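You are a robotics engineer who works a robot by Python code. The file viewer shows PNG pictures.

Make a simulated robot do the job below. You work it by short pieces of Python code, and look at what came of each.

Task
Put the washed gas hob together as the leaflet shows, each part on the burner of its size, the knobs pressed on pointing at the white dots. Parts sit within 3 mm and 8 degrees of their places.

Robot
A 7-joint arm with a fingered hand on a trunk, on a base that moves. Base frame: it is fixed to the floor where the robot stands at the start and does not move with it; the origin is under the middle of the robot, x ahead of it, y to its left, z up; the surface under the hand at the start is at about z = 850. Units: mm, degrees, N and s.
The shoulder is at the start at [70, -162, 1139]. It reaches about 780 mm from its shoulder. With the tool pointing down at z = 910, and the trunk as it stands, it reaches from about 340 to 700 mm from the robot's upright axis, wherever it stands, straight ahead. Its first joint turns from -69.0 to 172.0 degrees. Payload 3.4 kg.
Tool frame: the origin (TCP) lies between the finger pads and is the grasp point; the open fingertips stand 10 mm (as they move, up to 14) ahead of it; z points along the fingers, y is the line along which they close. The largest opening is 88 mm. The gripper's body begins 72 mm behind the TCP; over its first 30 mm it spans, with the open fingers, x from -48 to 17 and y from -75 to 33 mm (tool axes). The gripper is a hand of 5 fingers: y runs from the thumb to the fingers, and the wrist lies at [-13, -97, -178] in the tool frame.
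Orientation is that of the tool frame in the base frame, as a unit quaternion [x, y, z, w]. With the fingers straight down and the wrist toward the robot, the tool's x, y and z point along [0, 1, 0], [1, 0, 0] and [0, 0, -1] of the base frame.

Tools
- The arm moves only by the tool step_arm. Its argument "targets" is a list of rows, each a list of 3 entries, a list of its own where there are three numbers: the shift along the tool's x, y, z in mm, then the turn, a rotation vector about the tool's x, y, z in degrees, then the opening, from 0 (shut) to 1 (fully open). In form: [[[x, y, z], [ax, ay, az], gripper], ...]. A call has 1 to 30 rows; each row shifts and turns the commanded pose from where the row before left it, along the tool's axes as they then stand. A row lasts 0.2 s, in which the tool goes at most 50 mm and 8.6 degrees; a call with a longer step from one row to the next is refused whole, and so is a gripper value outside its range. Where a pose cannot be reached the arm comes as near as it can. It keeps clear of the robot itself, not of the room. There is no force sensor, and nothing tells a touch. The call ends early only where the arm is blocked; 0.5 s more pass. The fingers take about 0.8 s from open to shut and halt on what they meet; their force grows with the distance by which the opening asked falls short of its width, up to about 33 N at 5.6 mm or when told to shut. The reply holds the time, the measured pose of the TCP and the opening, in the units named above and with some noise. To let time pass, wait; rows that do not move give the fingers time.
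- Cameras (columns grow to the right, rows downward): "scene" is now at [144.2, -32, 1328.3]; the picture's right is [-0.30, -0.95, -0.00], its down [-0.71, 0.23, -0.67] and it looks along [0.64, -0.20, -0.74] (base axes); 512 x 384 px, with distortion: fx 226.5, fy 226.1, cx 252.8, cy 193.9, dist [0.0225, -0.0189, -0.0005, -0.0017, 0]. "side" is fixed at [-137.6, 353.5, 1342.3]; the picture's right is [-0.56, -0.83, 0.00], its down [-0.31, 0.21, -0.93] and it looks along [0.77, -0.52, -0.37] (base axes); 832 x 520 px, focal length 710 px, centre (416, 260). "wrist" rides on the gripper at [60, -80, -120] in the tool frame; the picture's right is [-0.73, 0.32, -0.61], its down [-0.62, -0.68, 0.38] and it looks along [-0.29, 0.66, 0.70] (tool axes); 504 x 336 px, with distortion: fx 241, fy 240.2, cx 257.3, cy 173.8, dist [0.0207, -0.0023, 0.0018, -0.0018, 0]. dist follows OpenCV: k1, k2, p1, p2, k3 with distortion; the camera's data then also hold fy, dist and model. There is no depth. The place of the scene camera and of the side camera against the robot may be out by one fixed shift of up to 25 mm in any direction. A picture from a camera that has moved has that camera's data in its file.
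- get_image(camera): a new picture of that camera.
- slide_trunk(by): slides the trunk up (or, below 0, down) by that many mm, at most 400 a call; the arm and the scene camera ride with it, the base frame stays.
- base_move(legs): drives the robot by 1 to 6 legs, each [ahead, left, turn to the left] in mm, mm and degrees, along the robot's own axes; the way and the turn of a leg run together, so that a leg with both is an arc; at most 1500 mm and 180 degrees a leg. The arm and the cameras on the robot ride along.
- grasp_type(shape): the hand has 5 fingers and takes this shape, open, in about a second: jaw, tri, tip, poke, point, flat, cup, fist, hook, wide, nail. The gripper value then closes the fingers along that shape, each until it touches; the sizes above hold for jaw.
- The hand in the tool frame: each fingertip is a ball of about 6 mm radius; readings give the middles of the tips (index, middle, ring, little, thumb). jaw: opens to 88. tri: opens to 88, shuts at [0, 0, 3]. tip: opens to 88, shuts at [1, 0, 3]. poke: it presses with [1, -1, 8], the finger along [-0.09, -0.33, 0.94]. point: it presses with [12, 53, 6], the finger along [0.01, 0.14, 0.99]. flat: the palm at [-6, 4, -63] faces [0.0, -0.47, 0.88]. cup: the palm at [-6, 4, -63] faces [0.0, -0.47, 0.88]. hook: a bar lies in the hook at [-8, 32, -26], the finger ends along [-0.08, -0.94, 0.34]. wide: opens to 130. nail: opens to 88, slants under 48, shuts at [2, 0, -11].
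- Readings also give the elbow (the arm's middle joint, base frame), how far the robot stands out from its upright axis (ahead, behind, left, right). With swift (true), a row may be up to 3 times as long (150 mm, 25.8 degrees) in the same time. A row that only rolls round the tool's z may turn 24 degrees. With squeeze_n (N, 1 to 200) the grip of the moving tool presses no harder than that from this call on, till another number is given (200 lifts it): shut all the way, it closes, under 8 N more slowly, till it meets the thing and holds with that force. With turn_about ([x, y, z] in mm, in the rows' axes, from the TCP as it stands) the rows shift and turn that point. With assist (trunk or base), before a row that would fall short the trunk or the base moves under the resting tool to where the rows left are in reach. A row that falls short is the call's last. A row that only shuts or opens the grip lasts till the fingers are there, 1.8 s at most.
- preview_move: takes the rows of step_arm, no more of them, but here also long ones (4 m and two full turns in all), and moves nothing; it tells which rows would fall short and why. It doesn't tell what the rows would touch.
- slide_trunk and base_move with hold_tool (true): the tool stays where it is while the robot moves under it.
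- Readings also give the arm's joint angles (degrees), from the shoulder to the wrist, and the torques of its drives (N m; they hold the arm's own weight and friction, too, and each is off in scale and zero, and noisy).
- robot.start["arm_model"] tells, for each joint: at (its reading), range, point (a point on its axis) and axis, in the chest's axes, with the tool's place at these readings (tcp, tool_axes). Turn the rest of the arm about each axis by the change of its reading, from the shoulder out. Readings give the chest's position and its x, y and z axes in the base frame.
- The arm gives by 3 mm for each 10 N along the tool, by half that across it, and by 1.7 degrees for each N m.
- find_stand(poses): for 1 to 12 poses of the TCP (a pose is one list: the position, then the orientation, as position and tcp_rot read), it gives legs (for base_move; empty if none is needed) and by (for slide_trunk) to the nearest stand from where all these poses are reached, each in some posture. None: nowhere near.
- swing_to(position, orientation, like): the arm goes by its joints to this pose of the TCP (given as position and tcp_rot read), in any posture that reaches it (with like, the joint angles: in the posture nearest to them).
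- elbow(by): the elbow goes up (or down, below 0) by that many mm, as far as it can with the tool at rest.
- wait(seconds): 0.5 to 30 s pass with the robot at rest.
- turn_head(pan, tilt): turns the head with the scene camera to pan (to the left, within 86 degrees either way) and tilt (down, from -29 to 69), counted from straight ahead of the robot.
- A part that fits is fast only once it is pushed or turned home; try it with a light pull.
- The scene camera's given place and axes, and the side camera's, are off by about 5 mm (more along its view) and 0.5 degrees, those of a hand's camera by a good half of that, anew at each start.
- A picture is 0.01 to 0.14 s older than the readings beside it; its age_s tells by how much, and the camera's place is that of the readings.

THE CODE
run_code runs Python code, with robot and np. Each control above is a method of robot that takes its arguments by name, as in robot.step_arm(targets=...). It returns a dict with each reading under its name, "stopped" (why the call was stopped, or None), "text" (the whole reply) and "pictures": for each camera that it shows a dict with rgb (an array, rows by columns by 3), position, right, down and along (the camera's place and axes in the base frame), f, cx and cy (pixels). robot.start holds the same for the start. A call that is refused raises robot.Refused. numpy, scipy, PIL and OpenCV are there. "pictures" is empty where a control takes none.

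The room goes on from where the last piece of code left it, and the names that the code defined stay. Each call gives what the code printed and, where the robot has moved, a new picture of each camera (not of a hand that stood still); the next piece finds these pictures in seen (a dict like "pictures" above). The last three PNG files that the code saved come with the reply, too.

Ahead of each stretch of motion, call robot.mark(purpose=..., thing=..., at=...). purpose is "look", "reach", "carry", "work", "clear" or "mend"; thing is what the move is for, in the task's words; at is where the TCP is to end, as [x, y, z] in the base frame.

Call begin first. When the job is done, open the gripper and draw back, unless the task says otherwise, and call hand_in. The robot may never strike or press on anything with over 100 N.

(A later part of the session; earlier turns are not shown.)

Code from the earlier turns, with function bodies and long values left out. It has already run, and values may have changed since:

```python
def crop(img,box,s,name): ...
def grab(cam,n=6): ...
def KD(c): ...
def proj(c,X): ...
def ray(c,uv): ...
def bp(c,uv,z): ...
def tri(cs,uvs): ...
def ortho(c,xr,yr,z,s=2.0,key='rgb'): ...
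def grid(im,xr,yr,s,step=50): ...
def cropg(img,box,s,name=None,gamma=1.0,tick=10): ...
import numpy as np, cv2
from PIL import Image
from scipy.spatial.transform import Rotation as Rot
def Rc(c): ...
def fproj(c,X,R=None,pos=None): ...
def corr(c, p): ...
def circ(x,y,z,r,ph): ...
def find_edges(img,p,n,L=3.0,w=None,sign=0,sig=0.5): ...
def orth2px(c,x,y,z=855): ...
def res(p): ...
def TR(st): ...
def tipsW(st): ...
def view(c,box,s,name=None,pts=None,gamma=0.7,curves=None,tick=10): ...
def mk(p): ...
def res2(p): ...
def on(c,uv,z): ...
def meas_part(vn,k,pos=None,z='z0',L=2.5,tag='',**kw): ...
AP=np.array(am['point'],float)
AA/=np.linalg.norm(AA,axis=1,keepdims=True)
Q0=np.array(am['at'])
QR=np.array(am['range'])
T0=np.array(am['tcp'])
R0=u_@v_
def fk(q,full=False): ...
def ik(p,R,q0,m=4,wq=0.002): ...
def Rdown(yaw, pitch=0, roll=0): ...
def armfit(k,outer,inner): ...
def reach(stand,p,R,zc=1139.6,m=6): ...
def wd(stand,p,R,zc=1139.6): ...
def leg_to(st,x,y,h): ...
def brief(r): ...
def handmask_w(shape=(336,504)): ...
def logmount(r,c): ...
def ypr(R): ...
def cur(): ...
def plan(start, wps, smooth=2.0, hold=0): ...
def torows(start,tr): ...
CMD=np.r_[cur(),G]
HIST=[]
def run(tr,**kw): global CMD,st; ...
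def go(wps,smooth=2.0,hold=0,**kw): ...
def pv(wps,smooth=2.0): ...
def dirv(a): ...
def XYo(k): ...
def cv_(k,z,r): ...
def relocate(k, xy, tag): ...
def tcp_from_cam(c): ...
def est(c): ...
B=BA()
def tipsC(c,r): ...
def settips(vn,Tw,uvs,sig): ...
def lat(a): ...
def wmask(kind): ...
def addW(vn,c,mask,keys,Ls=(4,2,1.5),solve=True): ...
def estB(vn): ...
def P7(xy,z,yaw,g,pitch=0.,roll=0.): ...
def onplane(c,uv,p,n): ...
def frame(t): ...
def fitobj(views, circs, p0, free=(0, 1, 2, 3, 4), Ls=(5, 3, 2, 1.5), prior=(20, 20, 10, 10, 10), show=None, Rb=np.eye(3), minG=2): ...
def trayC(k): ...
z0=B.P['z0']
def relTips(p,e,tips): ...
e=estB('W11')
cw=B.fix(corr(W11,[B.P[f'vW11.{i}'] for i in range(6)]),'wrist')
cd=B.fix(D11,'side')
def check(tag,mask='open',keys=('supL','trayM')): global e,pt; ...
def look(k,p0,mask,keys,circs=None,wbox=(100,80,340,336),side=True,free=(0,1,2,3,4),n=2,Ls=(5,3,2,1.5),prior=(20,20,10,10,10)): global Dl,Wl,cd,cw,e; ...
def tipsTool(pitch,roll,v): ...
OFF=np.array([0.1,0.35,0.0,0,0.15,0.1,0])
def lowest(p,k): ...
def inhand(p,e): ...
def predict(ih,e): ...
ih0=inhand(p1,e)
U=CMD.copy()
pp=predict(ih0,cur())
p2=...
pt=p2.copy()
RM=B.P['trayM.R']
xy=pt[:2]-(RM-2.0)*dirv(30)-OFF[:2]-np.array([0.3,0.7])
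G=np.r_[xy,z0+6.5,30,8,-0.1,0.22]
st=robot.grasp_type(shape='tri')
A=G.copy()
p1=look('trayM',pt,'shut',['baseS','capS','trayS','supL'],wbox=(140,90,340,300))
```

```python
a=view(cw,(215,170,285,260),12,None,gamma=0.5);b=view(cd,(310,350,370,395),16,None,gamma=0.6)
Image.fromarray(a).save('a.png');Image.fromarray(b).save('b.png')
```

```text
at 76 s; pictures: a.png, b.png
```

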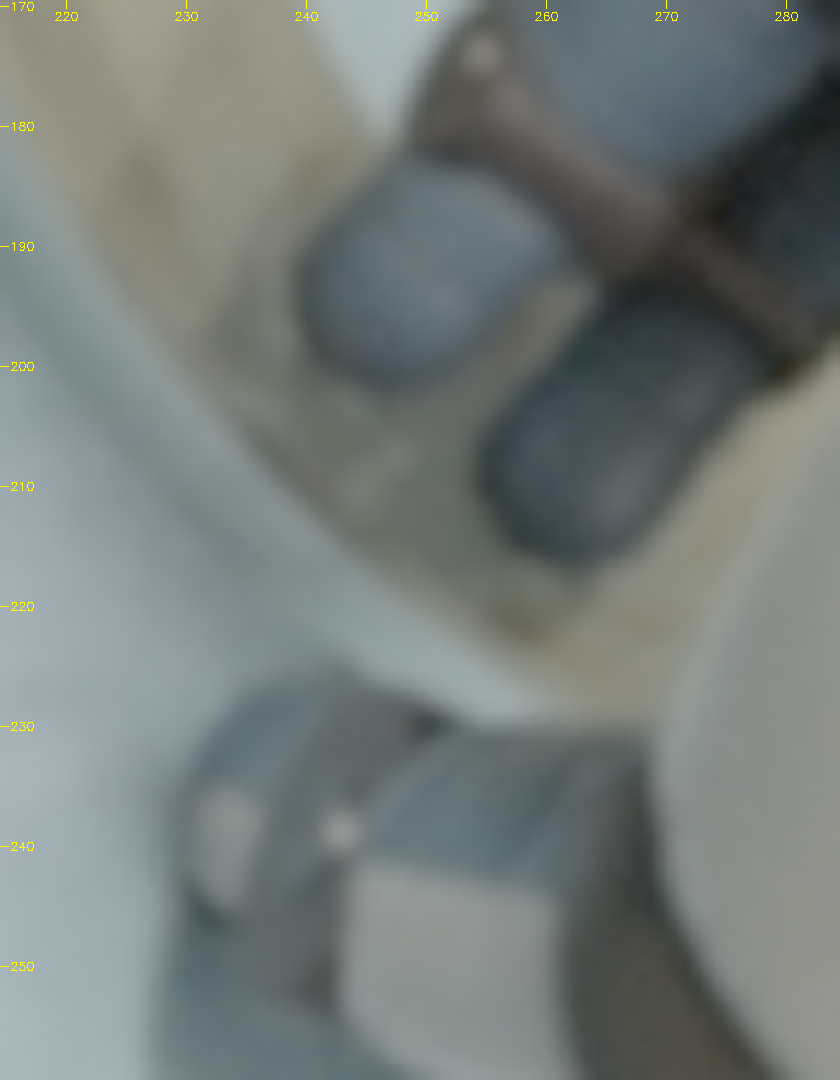

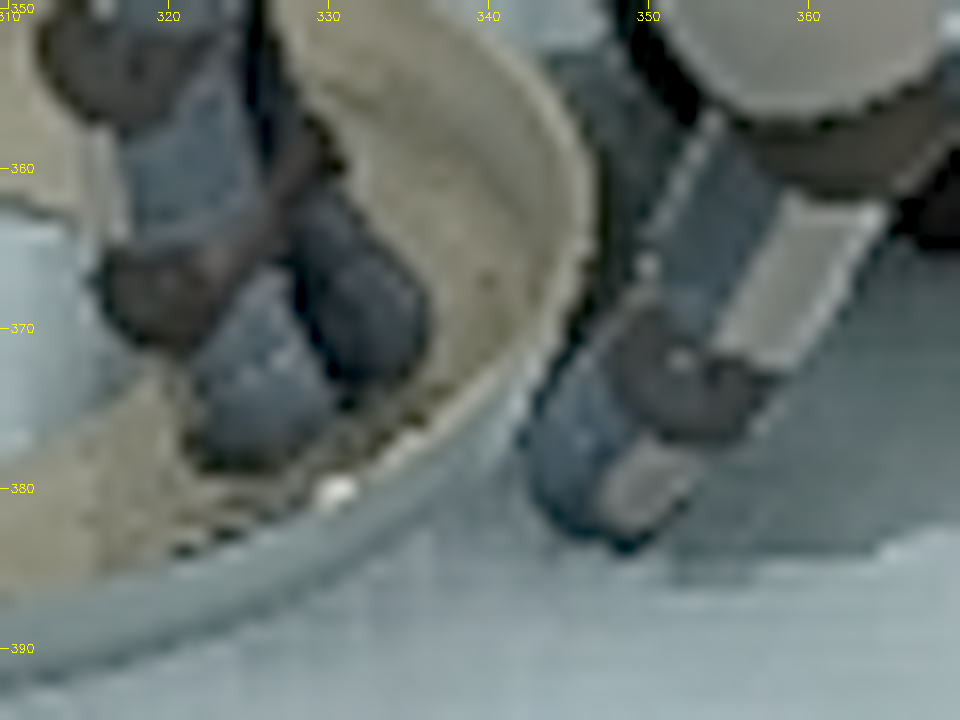

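```python
def tipvis(pairs,p):
    for n,(uw,ud) in pairs.items():
        X,r=tri([cw,cd],[np.array(uw,float),np.array(ud,float)])
        t=(X-p[:3])@frame(p[3:]);tt=Rdown(*e[3:6]).T@(X-e[:3])
        print(n,'r,h',np.hypot(*t[:2]).round(1),t[2].round(1),'z-z0',(X[2]-z0).round(1),'tool',tt.round(1),r)
tipvis({'index':((247.0,194.2),(325.9,374.6)),'middle':((262.3,209.0),(332.2,369.6)),'thumb':((238,236),(347.0,378.6))},p1)
```

```text
index r,h 43.2 10.2 z-z0 10.8 tool [ 8.4 14.8  2. ] [array([-0.1,  0.1]), array([-0., -0.])]
middle r,h 43.2 9.2 z-z0 9.8 tool [-6.7 14.4  2.9] [array([ 0.3, -0.3]), array([0.1, 0.2])]
thumb r,h 71.4 8.6 z-z0 9.3 tool [  3.4 -14.1  -0.8] [array([ 0.4, -0.7]), array([0.3, 0.2])]
at 76 s; pictures: none, as the robot has not moved
```

```python
G2=CMD.copy();G2[6]=0
run(np.array([G2,G2]),squeeze_n=200)
p1=look('trayM',p1,'shut',['baseS','capS','trayS','supL'],wbox=(140,90,340,300))
lowest(p1,'trayM')
a=view(cw,(215,170,285,260),12,None,gamma=0.5);b=view(cd,(310,350,370,395),16,None,gamma=0.6)
Image.fromarray(a).save('a.png');Image.fromarray(b).save('b.png')
```

```text
rows 2 t 77.5 cmd [566.56 -11.58 862.04  30.     8.    -0.1    0.  ] meas-cmd [-0.66  2.98  3.76  0.09  0.78  0.26] w 0.1 q [99.5, 24.0, -126.1, 115.1, 33.3, -67.6, 114.6] el [550.7, -284.9, 1172.5] tq [7.63, -0.78, 1.31, 1.11, 0.8, 0.25, -0.05]
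  tips [[6.6, 3.9, 3.0], [-6.8, 3.4, 2.0], [-0.3, -6.0, 1.5]]
W36 pose [567.61  -9.89 866.78  30.22   8.75   0.08] dev [1.05 1.68 4.75 0.22 0.75 0.18] raw dev [-0.62  0.39  4.26  0.19  0.71  0.21]
fit [614.55  17.83 855.72  -0.08   0.14] n 246 med 0.41 sd [0.21 0.1  0.16 0.18 0.13]
part in tool [ 0.31 52.2  19.24]
r,h: [(50.6, 8.6), (51.4, 9.5), (71.6, 58.9), (75.9, 63.3), (60.2, 8.5)]
lowest foot z 855.6 tilt 0.2 about lat 0.2 about dir -0.0
at 77 s; pictures: scene, wrist, side, a.png, b.png
```

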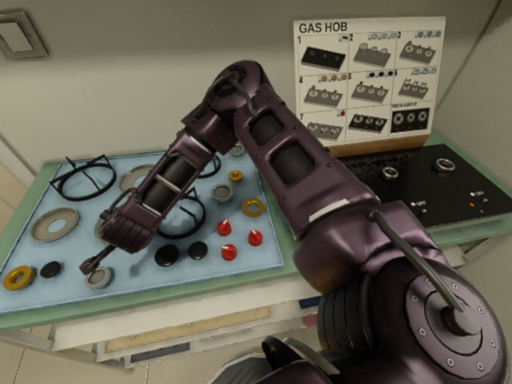

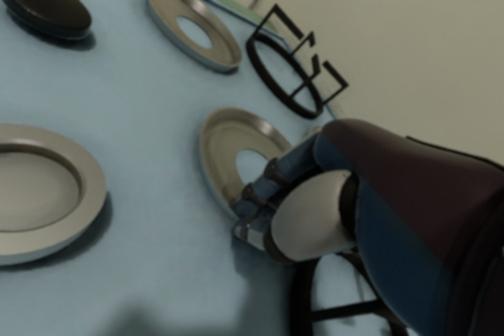

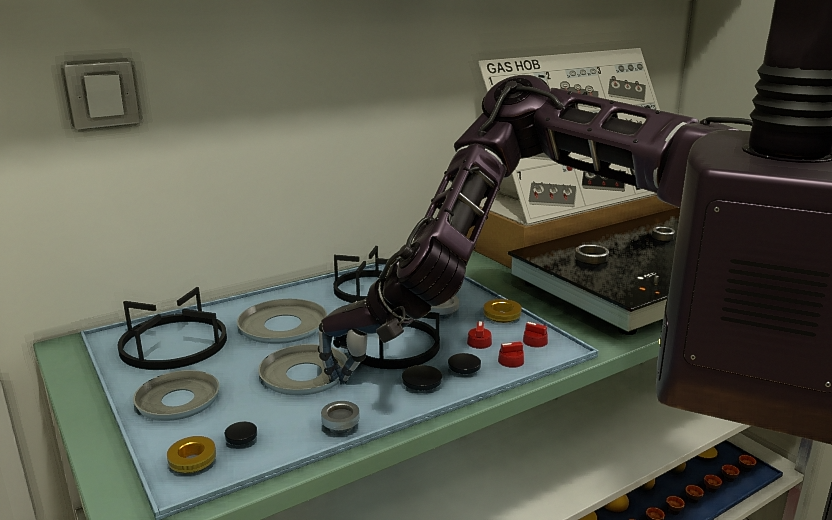

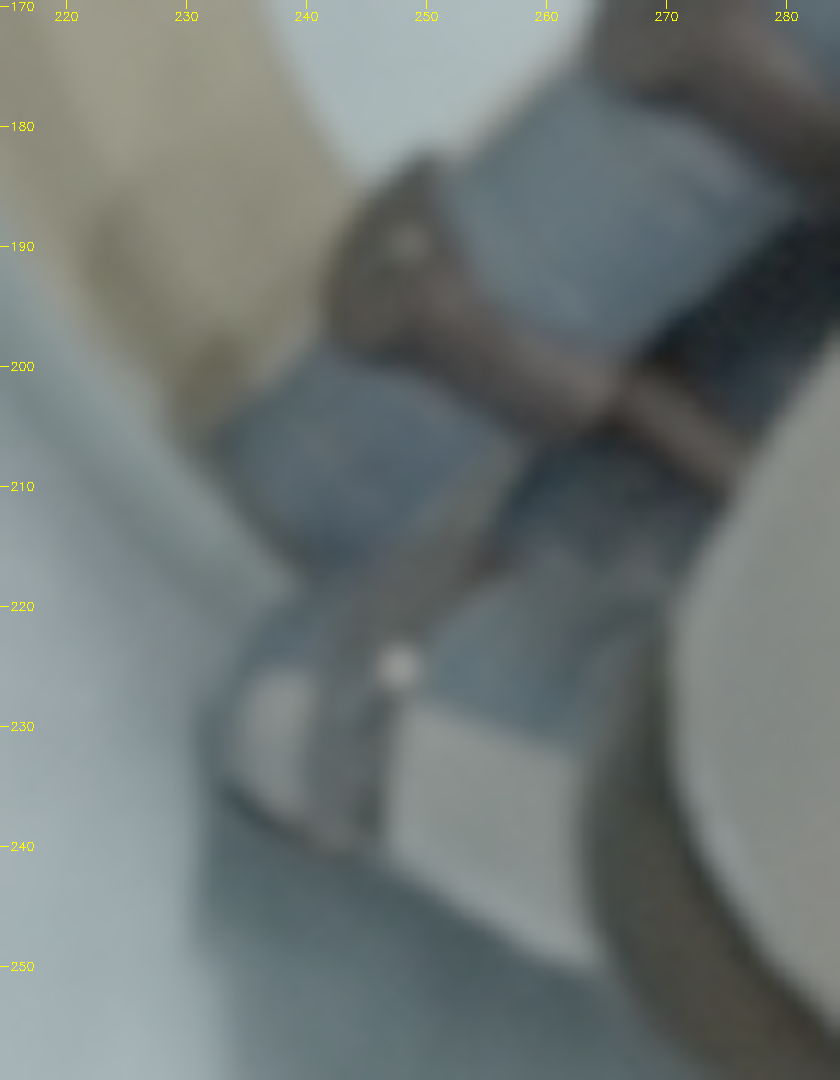

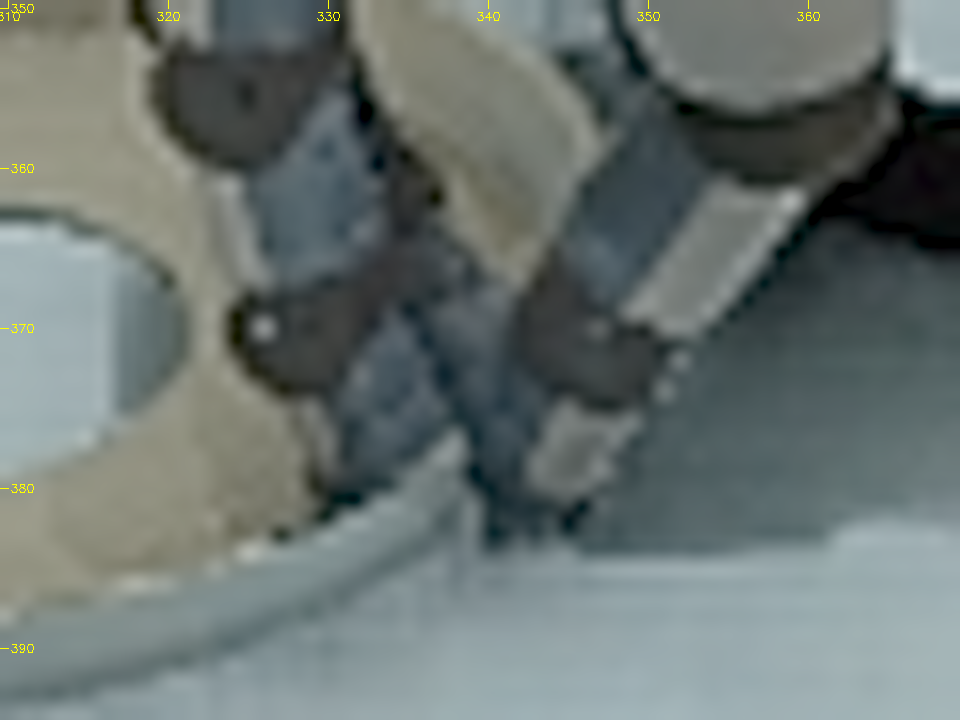

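```python
U=CMD.copy();U[2]=z0+13;U[4]=11
U2=CMD.copy();U2[2]=z0+26;U2[4]=33
robot.mark(purpose='carry',thing='medium drip tray',at=list(U2[:3]))
go([(U,6),(U2,4)],smooth=1.0)
g0=np.r_[p1[:2],z0+10,*(3*lat(30))]
p2=look('trayM',g0,'shut',['capS','trayS','supL'],wbox=(140,90,340,300),Ls=(10,8,5,3,2,1.5))
lowest(p2,'trayM')
```

```text
rows 6 t 79.2 cmd [566.56 -11.58 881.54  30.    33.    -0.1    0.  ] meas-cmd [ 1.64  2.28 -2.54  0.19 -5.57 -0.01] w 0.1 q [107.1, 9.3, -146.4, 121.5, 16.1, -80.8, 145.9] el [524.3, -221.8, 1207.6] tq [12.45, -0.76, 2.83, -0.54, -0.24, -0.64, 0.04]
  tips [[8.2, 5.0, 3.8], [-7.2, 5.4, 2.6], [0.9, -4.0, 1.4]]
W37 pose [568.22 -10.25 879.38  30.1   27.42  -0.15] dev [ 1.66  1.33 -2.16  0.1  -5.58 -0.05] raw dev [ 1.75  1.22 -2.7   0.08 -5.58 -0.01]
fit [616.21  17.76 862.22  -3.96   5.86] n 252 med 0.4 sd [0.25 0.12 0.15 0.15 0.1 ]
part in tool [ 0.22 41.42 40.81]
r,h: [(51.6, 9.9), (51.9, 11.1), (94.6, 54.8), (98.4, 56.2), (59.8, 6.8)]
lowest foot z 855.5 tilt 7.1 about lat 7.1 about dir -0.5
at 79 s; pictures: scene, wrist, side, a.png, b.png
```

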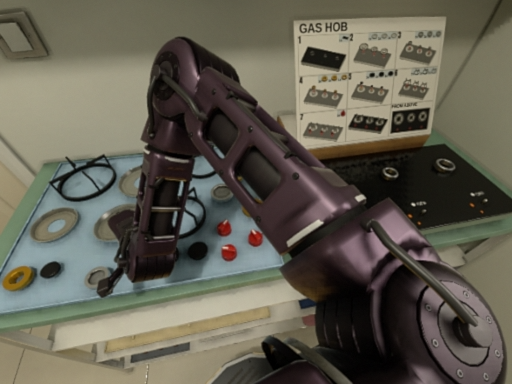

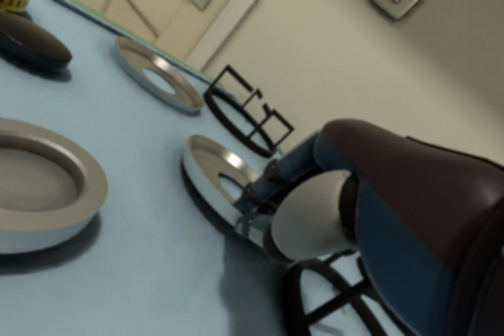

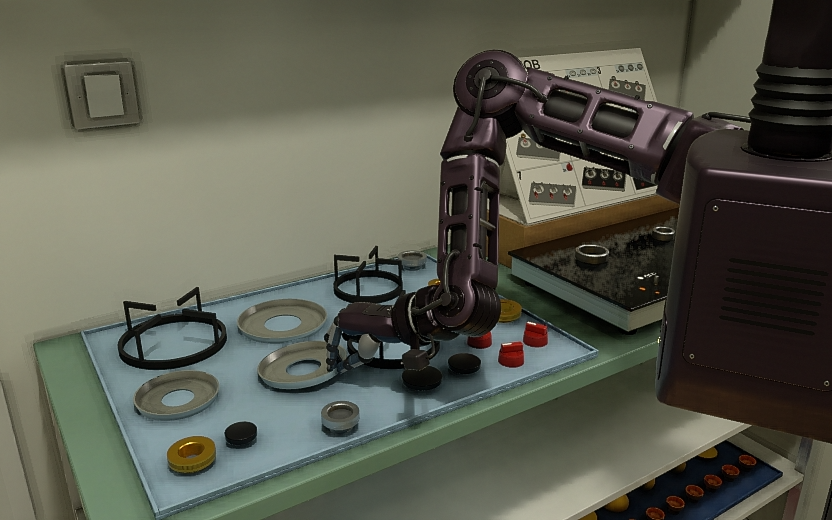

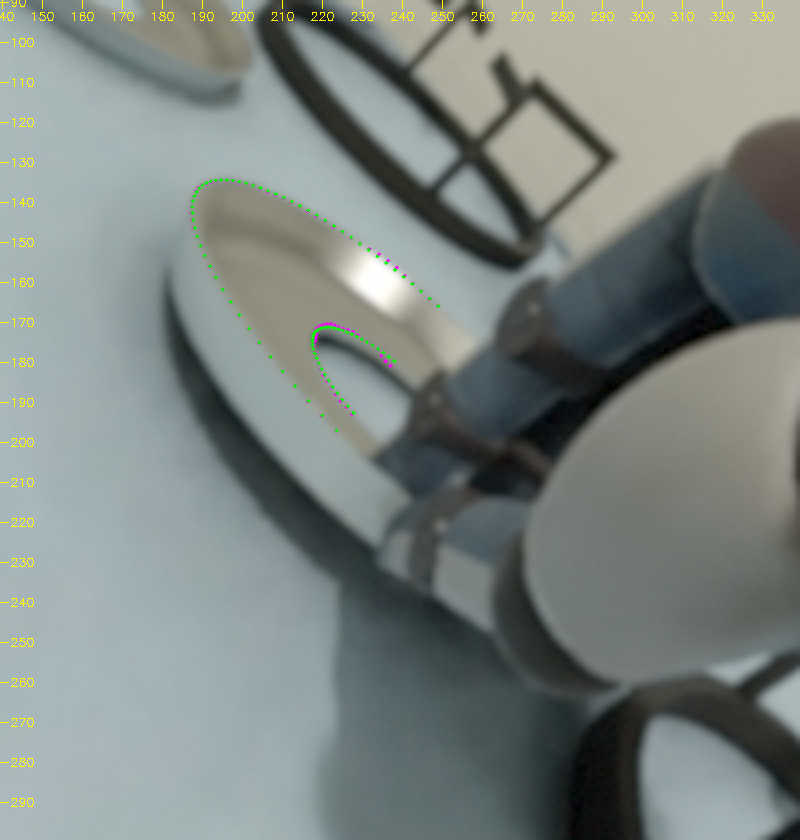

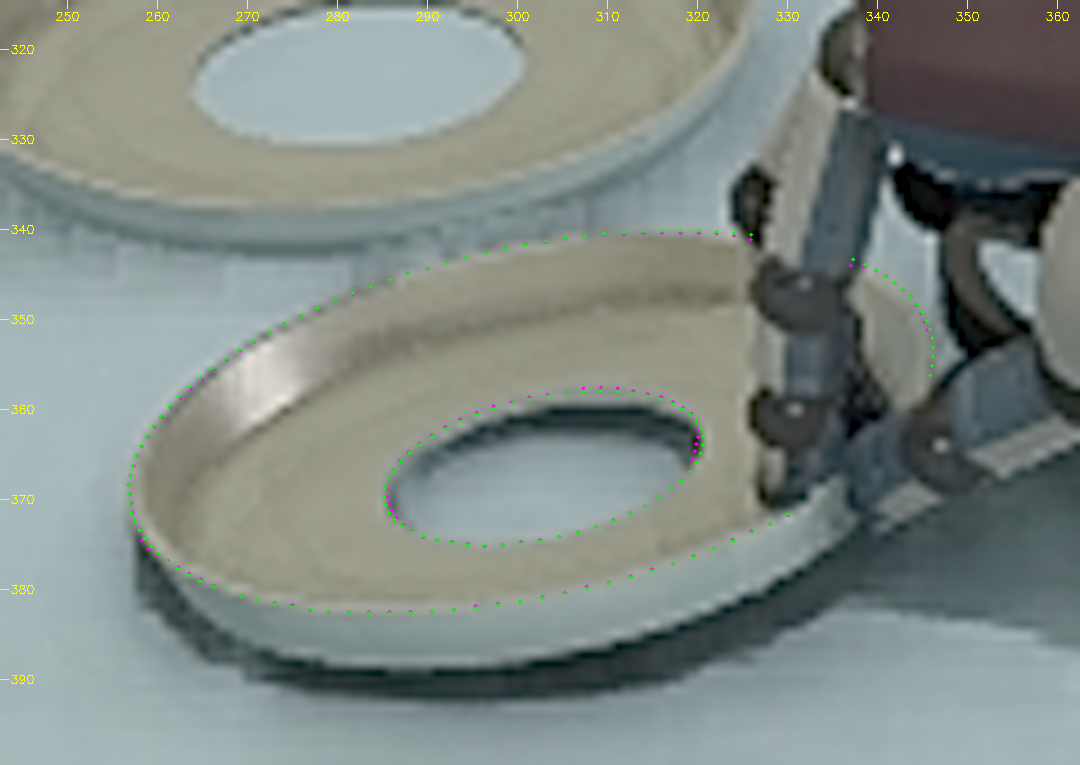

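```python
print(st['text'])
print([ (j['range'] if isinstance(j,dict) else j) for j in robot.start['arm_model']['joints']] if 'joints' in robot.start['arm_model'] else robot.start['arm_model'])
a=view(cw,(215,170,285,260),12,None,gamma=0.5);b=view(cd,(310,340,370,385),16,None,gamma=0.6)
Image.fromarray(a).save('a.png');Image.fromarray(b).save('b.png')
```

```text
time: 79.2
position: [568.2, -9.3, 879.0]
tcp_rot: [0.484, 0.842, 0.205, 0.119]
gripper_width: 0.1
shape: tri
fingertips: [[8.2, 5.0, 3.8], [-7.2, 5.4, 2.6], [-20.7, -3.5, -56.6], [-31.1, -3.5, -58.4], [0.9, -4.0, 1.4]]
joint angles: [107.1, 9.3, -146.4, 121.5, 16.1, -80.8, 145.9]
joint torques: [12.45, -0.76, 2.83, -0.54, -0.24, -0.64, 0.04]
elbow: [524.3, -221.8, 1207.6]
out of reach, approached as far as the arm can: row 5 (row 5: joint 3, 6 at its end (1 is at the shoulder); short by 2.0 mm and 3.0 degrees)
joints allow a turn about the tool's z of: [0.0, -320.0]
trunk travel left (down, up): [-625.0, 315.0]
robot x, y, heading: [108.1, -231.3, 29.8]
stands out: [538.0, 261.0, 261.0, 264.0]
chest position: [108.0, -233.2, 1140.6]
chest axes: [[0.8668, 0.4987, -0.001], [-0.4987, 0.8668, 0.0012], [0.0014, -0.0005, 1.0]]
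head pan, tilt: [-42.0, 48.0]
{'at': [134.54, 52.58, -104.58, 99.69, 93.08, -80.82, 46.25], 'range': [[-66.0, 170.0], [-23.0, 147.0], [-147.0, 147.0], [2.0, 144.0], [-164.0, 164.0], [-81.0, 81.0], [-172.0, 172.0]], 'point': [[69.3, -93.0, 0.2], [69.3, -159.5, 0.3], [109.4, -233.0, 40.0], [223.7, -387.8, 142.8], [292.9, -347.7, 180.1], [406.7, -221.0, 230.1], [439.8, -221.1, 186.2]], 'axis': [[0.0, -1.0, 0.0019], [0.7018, -0.0014, -0.7124], [0.4328, -0.7934, 0.4279], [-0.5367, 0.1546, 0.8295], [0.6411, 0.7139, 0.2818], [0.5766, -0.6903, 0.437], [0.6023, -0.0022, -0.7983]], 'slides': [False, False, False, False, False, False, False], 'tcp': [503.7, -208.8, 52.3], 'tool_axes': [[0.0, 1.0, -0.0028], [1.0, 0.0, 0.0006], [0.0006, -0.0028, -1.0]]}
at 79 s; pictures: a.png, b.png
```

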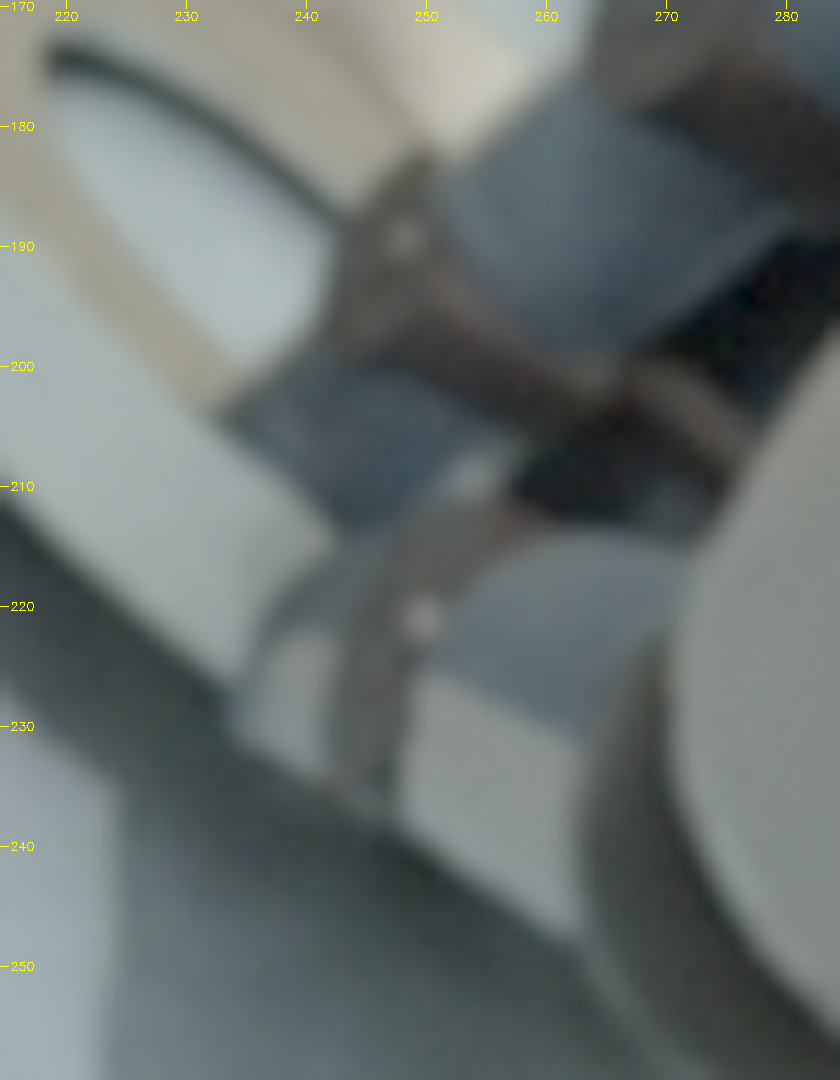

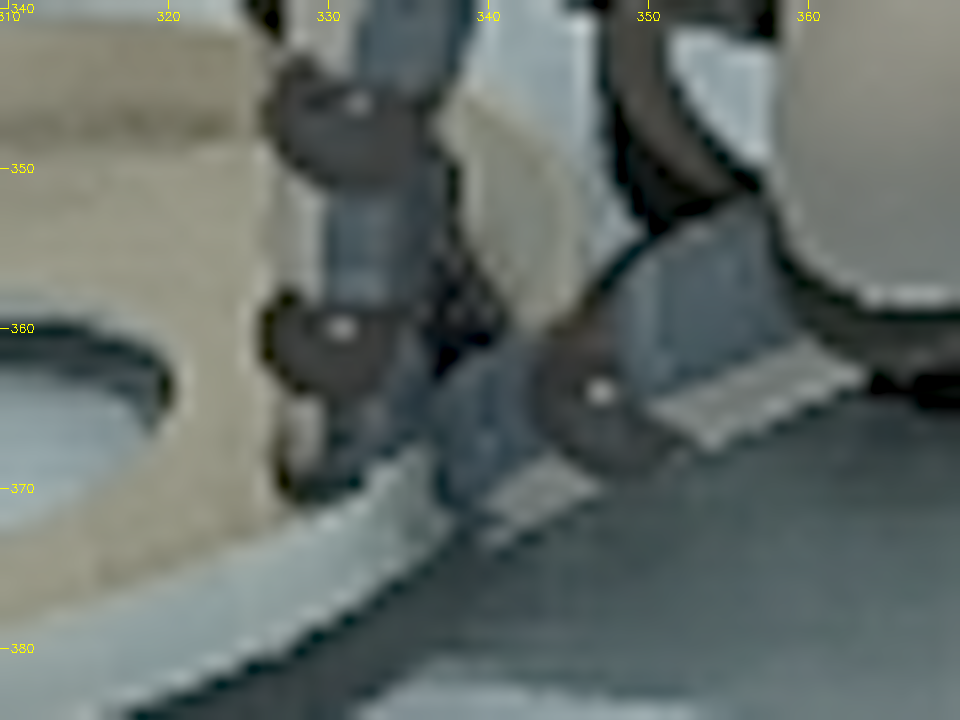

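```python
CMD=np.r_[e[:3]-[0.4,1.0,0],30,27.4,-0.1,0]
U=CMD.copy();U[2]+=20;U[4]=26.4
go([(U,8)],smooth=0.8)
print([l for l in st['text'].split('\n') if 'reach' in l])
g0=np.r_[p2[:2]-1*dirv(30),p2[2]+13,*(13*lat(30))]
p3=look('trayM',g0,'shut',['capS','trayS','supL'],wbox=(140,90,340,300),Ls=(10,8,5,3,2,1.5))
lowest(p3,'trayM')
```

```text
rows 4 t 80.7 cmd [567.82 -11.25 899.38  30.    26.4   -0.1    0.  ] meas-cmd [-0.42  2.15 -1.08  0.23  0.02  0.08] w 0.1 q [108.1, 14.7, -140.5, 123.7, 18.0, -80.5, 138.3] el [531.5, -246.0, 1211.8] tq [12.53, -0.18, 2.92, -0.19, -0.45, -0.67, 0.1]
  tips [[6.6, 4.2, 4.4], [-7.2, 5.4, 2.6], [0.5, -4.3, 1.4]]
[]
W38 pose [568.47 -10.12 899.32  30.13  26.44  -0.26] dev [ 0.65  1.13 -0.06  0.13  0.04 -0.16] raw dev [ 1.38  0.72  0.16  0.06  0.08 -0.16]
fit [615.21  17.39 878.05  -6.91   8.86] n 246 med 0.56 sd [0.29 0.13 0.17 0.16 0.12]
part in tool [ 0.42 39.1  43.19]
r,h: [(51.7, 9.6), (52.1, 11.5), (96.7, 50.9), (101.1, 53.8), (59.9, 6.7)]
lowest foot z 867.4 tilt 11.2 about lat 11.1 about dir -1.6
at 81 s; pictures: scene, wrist, side, a.png, b.png
```

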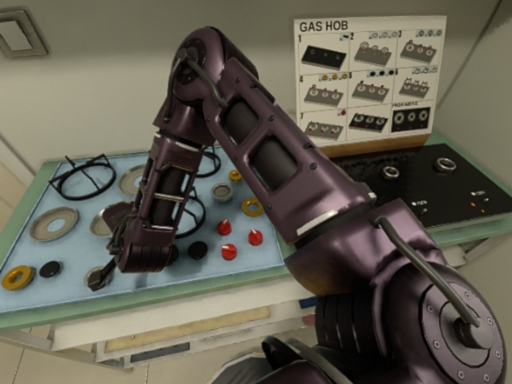

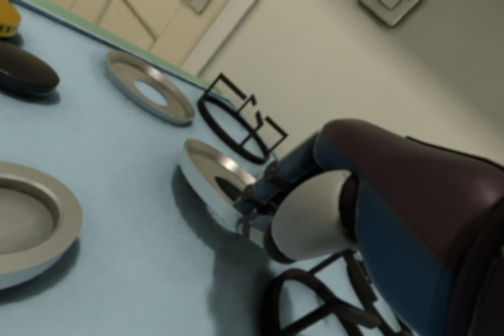

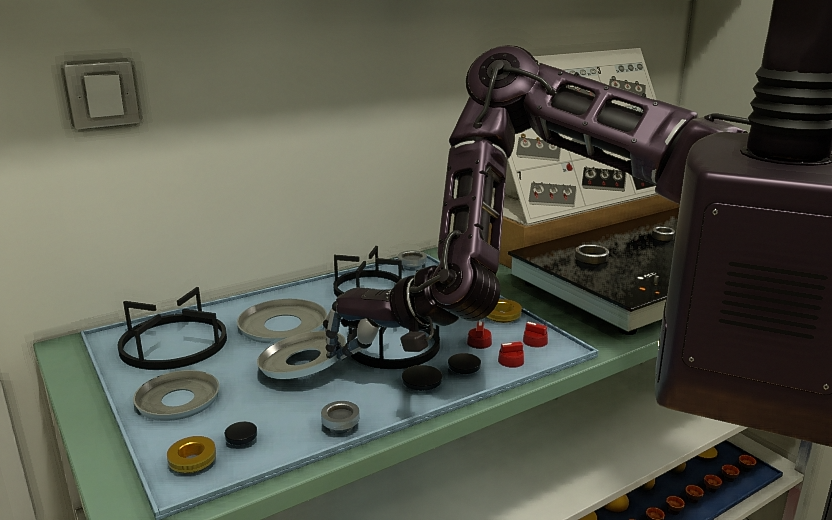

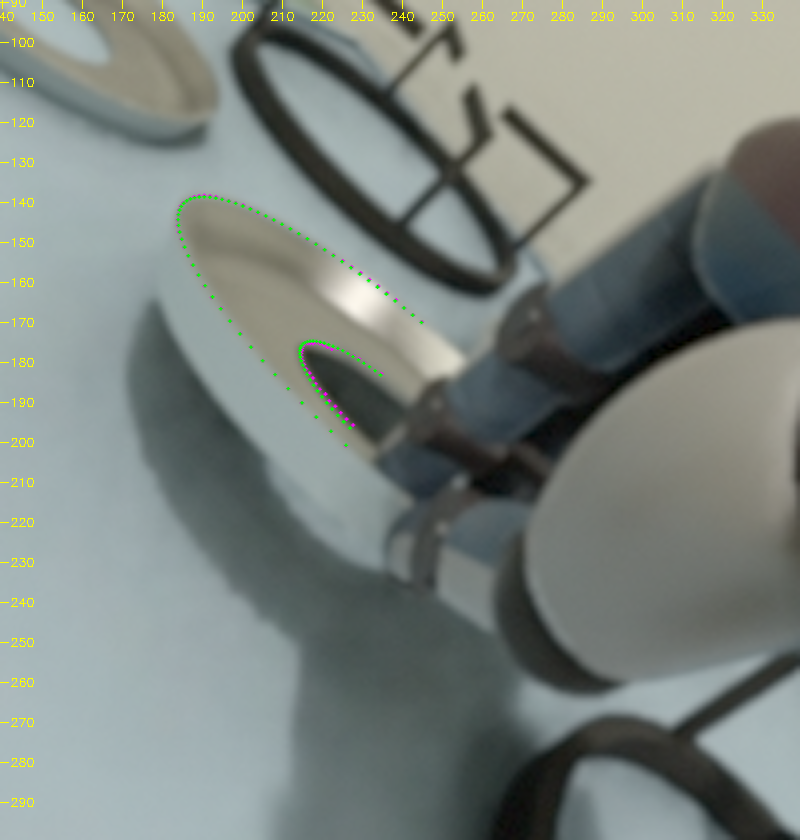

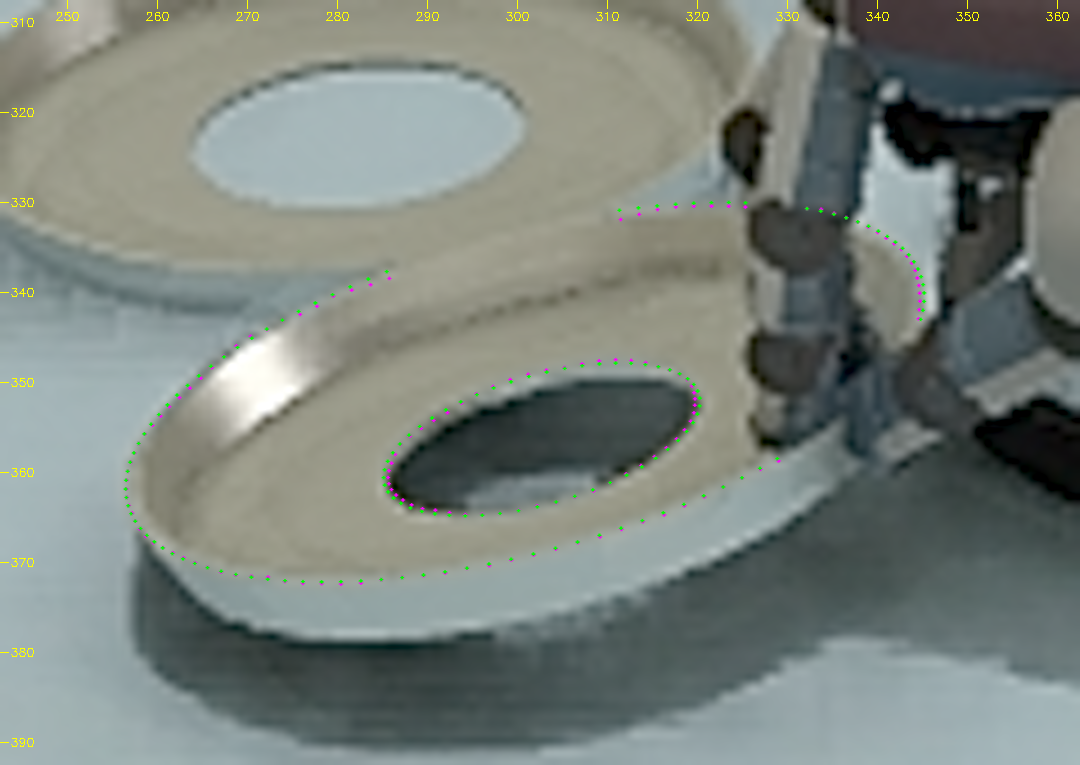

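```python
ih3=inhand(p3,e);W38=Wl
st=robot.wait(seconds=1.5)
p4=look('trayM',p3,'shut',['capS','trayS','supL'],wbox=(140,90,340,300),Ls=(3,2,1.5))
lowest(p4,'trayM');ih4=inhand(p4,e);print(ih3,ih4,st['time'])
```

```text
W39 pose [568.63 -10.12 899.27  30.13  26.45  -0.24] dev [ 0.81  1.13 -0.11  0.13  0.05 -0.14] raw dev [ 1.48  0.63  0.06  0.05  0.1  -0.13]
fit [615.03  17.52 878.14  -6.9    8.83] n 247 med 0.55 sd [0.28 0.13 0.18 0.17 0.12]
part in tool [ 0.7  38.94 42.96]
r,h: [(51.4, 9.5), (51.8, 11.4), (96.5, 50.8), (101.0, 53.8), (59.6, 6.6)]
lowest foot z 867.6 tilt 11.2 about lat 11.1 about dir -1.6
(array([ 0.42, 39.1 , 43.19]), array([ 0.02,  0.61, -0.79])) (array([ 0.7 , 38.94, 42.96]), array([ 0.02,  0.61, -0.79])) 82.2
at 82 s; pictures: scene, wrist, side, a.png, b.png
```

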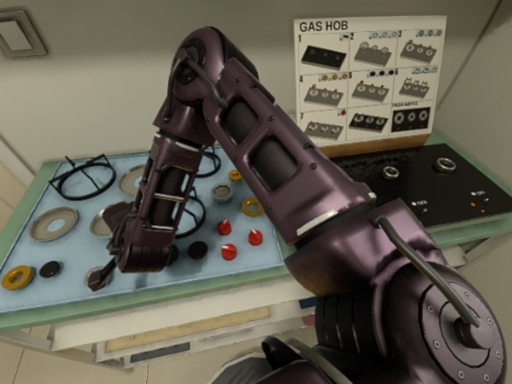

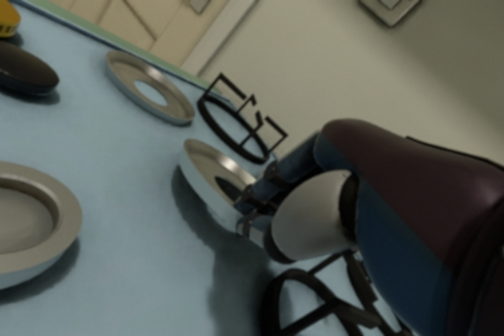

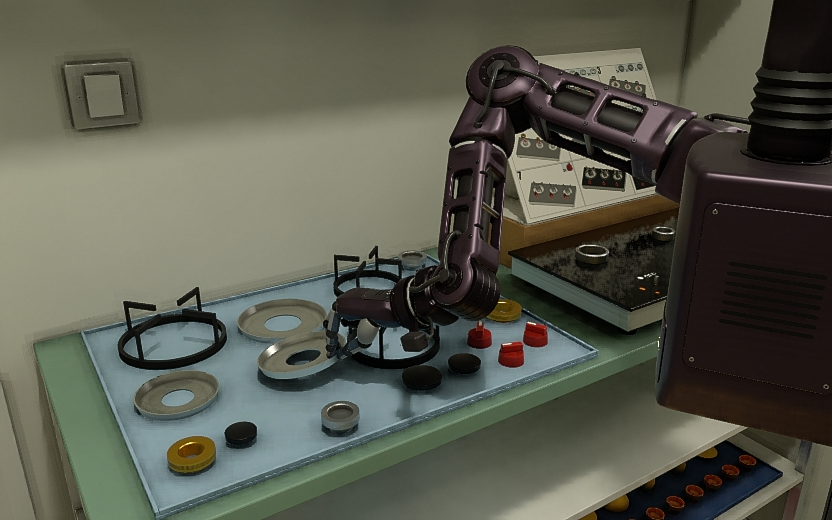

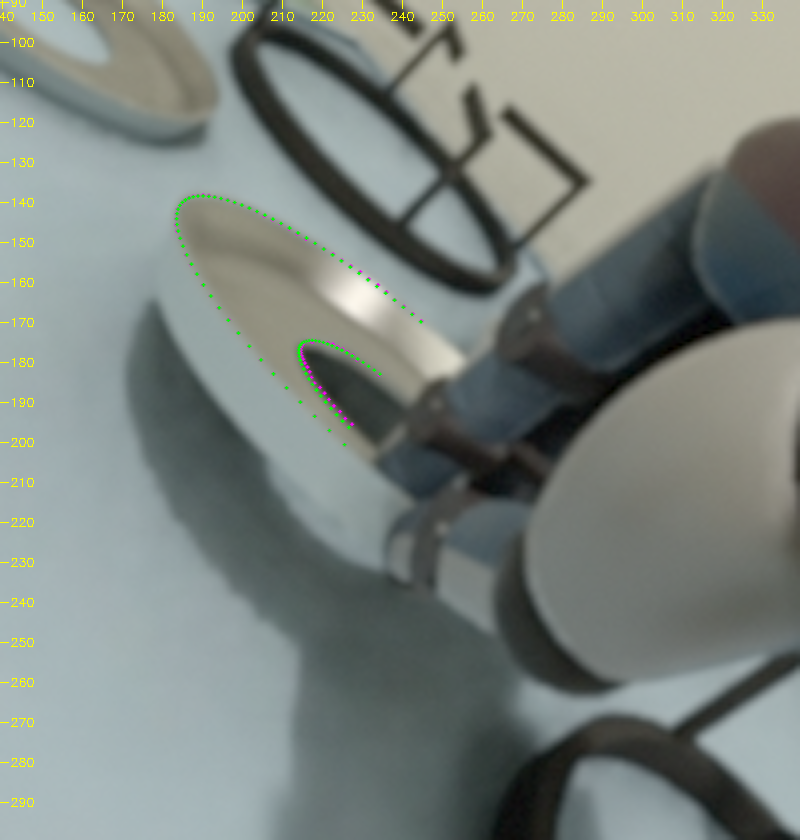

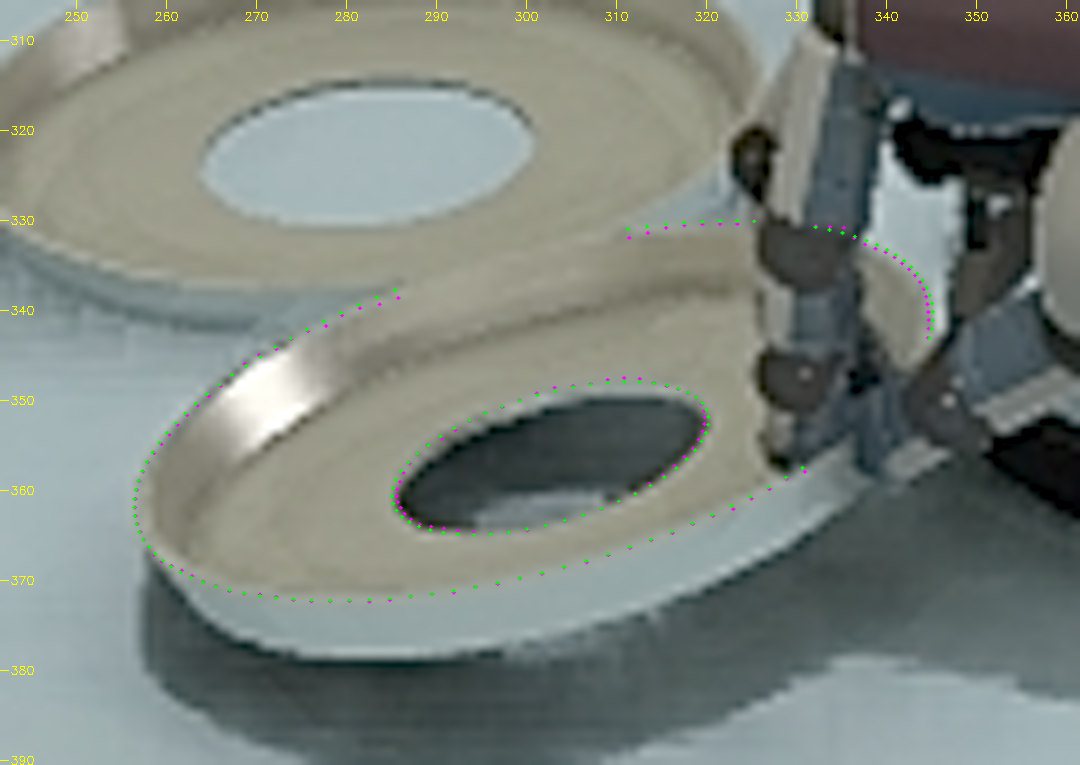

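```python
def pvall(wps,smooth=2.0,start=None):
    s=CMD if start is None else start
    tr=plan(s,wps,smooth)
    k=int(np.ceil(len(tr)/30));idx=list(range(k-1,len(tr),k))
    if idx[-1]!=len(tr)-1: idx=idx[:29]+[len(tr)-1]
    r=robot.preview_move(targets=torows(s,tr[idx]));print(len(tr),'rows; k',k,'|',r['text'][:700]);return r
ihM=ih4
def tcp_for(ih,c,z,yaw,pitch,roll=0,g=0):
    R=Rdown(yaw,pitch,roll);return np.r_[np.r_[c,z]-R@ih[0],yaw,pitch,roll,g]
F=tcp_for(ihM,[589,-852],935,-50,34);print(F)
r=pvall([(P7((590,-60),1000,25,0,15),35),(P7((600,-400),1020,-15,0,5),45),(P7((540,-700),1000,-50,0,20),45),(F,30)])
print(r.keys())
```

```text
[ 552.27 -809.32  948.84  -50.     34.      0.      0.  ]
24 rows; k 1 | would fall short: row 9, 10, 11, 12, 13, 14, 15, 16, 17, 18, 19 (row 9: joint 3, 4, 6 at its end (1 is at the shoulder); short by 4.0 mm and 1.0 degrees; another posture of the arm reaches the last pose; with assist the robot looks for a place from which the rows are in reach)
fingertips at the last pose, as now bent (base frame): [[563.0, -807.0, 947.0], [552.0, -816.0, 948.0], [515.0, -796.0, 991.0], [507.0, -800.0, 994.0], [552.0, -805.0, 945.0]]
dict_keys(['stopped', 'text', 'would fall short', 'fingertips at the last pose, as now bent (base frame)', 'pictures'])
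at 82 s; pictures: scene, wrist, side
```

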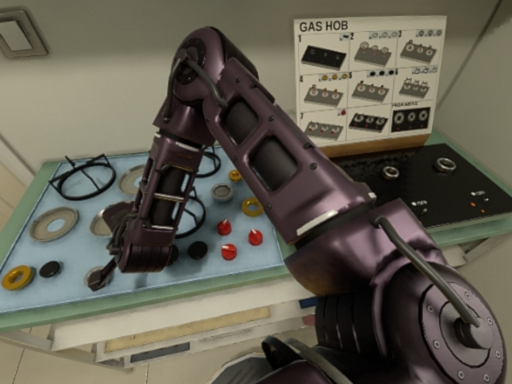

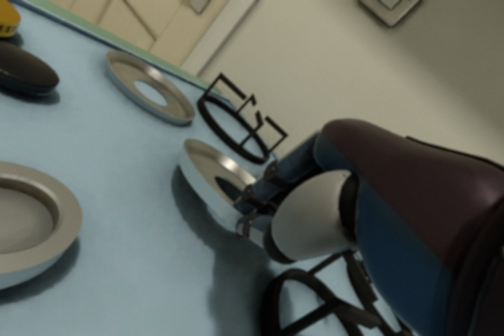

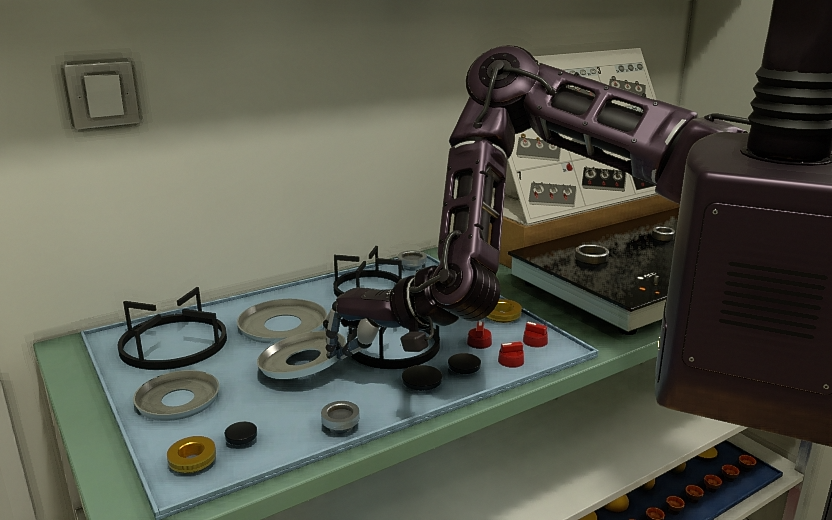

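```python
def chest():
    return np.array(st['chest position'],float),np.array(st['chest axes'],float).T
STAND=(108.1,-231.3,29.8);ZC=1139.6
def tolocal(P,stand=None,zc=None):
    x,y,h=stand or STAND;zc=zc or ZC;Rz=Rot.from_euler('z',h,degrees=True).as_matrix()
    return Rz.T@(np.array(P[:3],float)-[x,y,zc]),Rz.T@Rdown(*P[3:6])
def toworld(p,stand=None,zc=None):
    x,y,h=stand or STAND;zc=zc or ZC;Rz=Rot.from_euler('z',h,degrees=True).as_matrix()
    return np.array(p)@Rz.T+[x,y,zc]
def rodr(a,t):
    K=np.array([[0,-a[2],a[1]],[a[2],0,-a[0]],[-a[1],a[0],0]]);return np.eye(3)+np.sin(t)*K+(1-np.cos(t))*K@K
AAn=np.array(AA)/np.linalg.norm(AA,axis=1,keepdims=True)
def fk2(q):
    R=np.eye(3);t=np.zeros(3);ps=[];ax=[]
    for i in range(7):
        ps.append(R@AP[i]+t);ax.append(R@AAn[i]);Ri=rodr(AAn[i],np.radians(q[i]-Q0[i]))
        t=t+R@(AP[i]-Ri@AP[i]);R=R@Ri
    return R@T0+t,R@R0,np.array(ps),np.array(ax)
def jac(q):
    p,R,ps,ax=fk2(q);return p,R,ps,np.r_[np.cross(ax,p-ps).T,ax.T*200]*np.pi/180
def track(q,p,R,it=8):
    q=np.array(q,float)
    for _ in range(it):
        a,b,ps,J=jac(q);er=np.r_[p-a,Rot.from_matrix(R@b.T).as_rotvec()*200]
        if np.linalg.norm(er)<0.02:break
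        d=J.T@np.linalg.solve(J@J.T+1e-4*np.eye(6),er);q+=d*min(1,25/np.abs(d).max())
    return q,np.linalg.norm(er)
def selfmotion(q,p,R,step=5,N=60):
    out=[]
    q,er=track(q,p,R,30)
    if er>0.5:return np.zeros((0,7))
    for sg in(1,-1):
        qq=q.copy();n0=None;l=[]
        for k in range(N):
            J=jac(qq)[3];n=np.linalg.svd(J)[2][-1]
            n=n*(sg*np.sign(n[2]) if n0 is None else np.sign(n@n0));n0=n
            qq,er=track(qq+n*step,p,R,3);l.append(qq.copy())
            if margin(qq)<-40:break
        out=out+[q]+l if sg==1 else l[::-1]+out
    return np.array(out)
def margin(q):return np.minimum(q-QR[:,0],QR[:,1]-q).min(-1)
qn=np.array(st['joint angles'])
def rep(P,q,stand=None,zc=None):
    p,R=tolocal(P,stand,zc);S=selfmotion(q,p,R)
    if len(S)==0:print(np.round(P[:5]),'no ik');return q
    m=margin(S);ok=m>1;i=m.argmax();el=lambda q:toworld(fk2(q)[2][3],stand,zc).round()
    print(np.round(P[:5]),'best m',m[i].round(),S[i].round(),'el',el(S[i]),'| ok q3',(S[ok,2].min().round(),S[ok,2].max().round(),el(S[ok][0]),el(S[ok][-1])) if ok.any() else None)
    return S[i]
q=qn
for P in [CMD,P7((590,-60),1000,25,0,15),P7((620,-200),1000,10,0,10),P7((620,-300),1000,0,0,5),P7((600,-400),1020,-15,0,5),P7((570,-550),1010,-30,0,12),P7((540,-700),1000,-50,0,20),F]:
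    q=rep(P,q)
```

```text
[568. -11. 899.  30.  26.] best m 8.0 [  9. -13. -15. 124. -21. -73.   5.] el [ 274. -233.  848.] | ok q3 (np.float64(-146.0), np.float64(-10.0), array([ 523., -225., 1230.]), array([ 243., -203.,  860.]))
[ 590.  -60. 1000.   25.   15.] best m 14.0 [ 126.   32. -132.  129.   45.  -67.  115.] el [ 522. -347. 1285.] | ok q3 (np.float64(-145.0), np.float64(-114.0), array([ 490., -315., 1332.]), array([ 545., -370., 1221.]))
[ 620. -200. 1000.   10.   10.] best m 7.0 [ 133.   58. -137.  136.   50.  -74.  104.] el [ 499. -481. 1247.] | ok q3 (np.float64(-143.0), np.float64(-123.0), array([ 495., -474., 1266.]), array([ 506., -491., 1213.]))
[ 620. -300. 1000.    0.    5.] best m -1.0 [ 150.   79. -148.  138.   55.  -81.   89.] el [ 447. -567. 1192.] | ok q3 None
[ 600. -400. 1020.  -15.    5.] best m 4.0 [ 36. 111. -35. 140.  61. -76.  91.] el [ 361. -609. 1231.] | ok q3 (np.float64(-37.0), np.float64(-28.0), array([ 363., -612., 1221.]), array([ 353., -493., 1385.]))
[ 570. -550. 1010.  -30.   12.] best m 5.0 [ 82. 128. -80. 139.  48. -74.  79.] el [ 233. -644. 1170.] | ok q3 (np.float64(-84.0), np.float64(-64.0), array([ 235., -645., 1145.]), array([ 295., -535., 1373.]))
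[ 540. -700. 1000.  -50.   20.] best m 8.0 [ 77. 139. -90. 125.  34. -63.  87.] el [ 179. -634. 1187.] | ok q3 (np.float64(-94.0), np.float64(-83.0), array([ 183., -629., 1062.]), array([ 340., -522., 1370.]))
[ 552. -809.  949.  -50.   34.] best m 20.0 [  46.  127. -106.  103.  -10.  -46.  149.] el [ 272. -625. 1247.] | ok q3 (np.float64(-110.0), np.float64(-101.0), array([ 325., -605., 1272.]), array([ 181., -601.,  994.]))
at 82 s; pictures: none, as the robot has not moved
```

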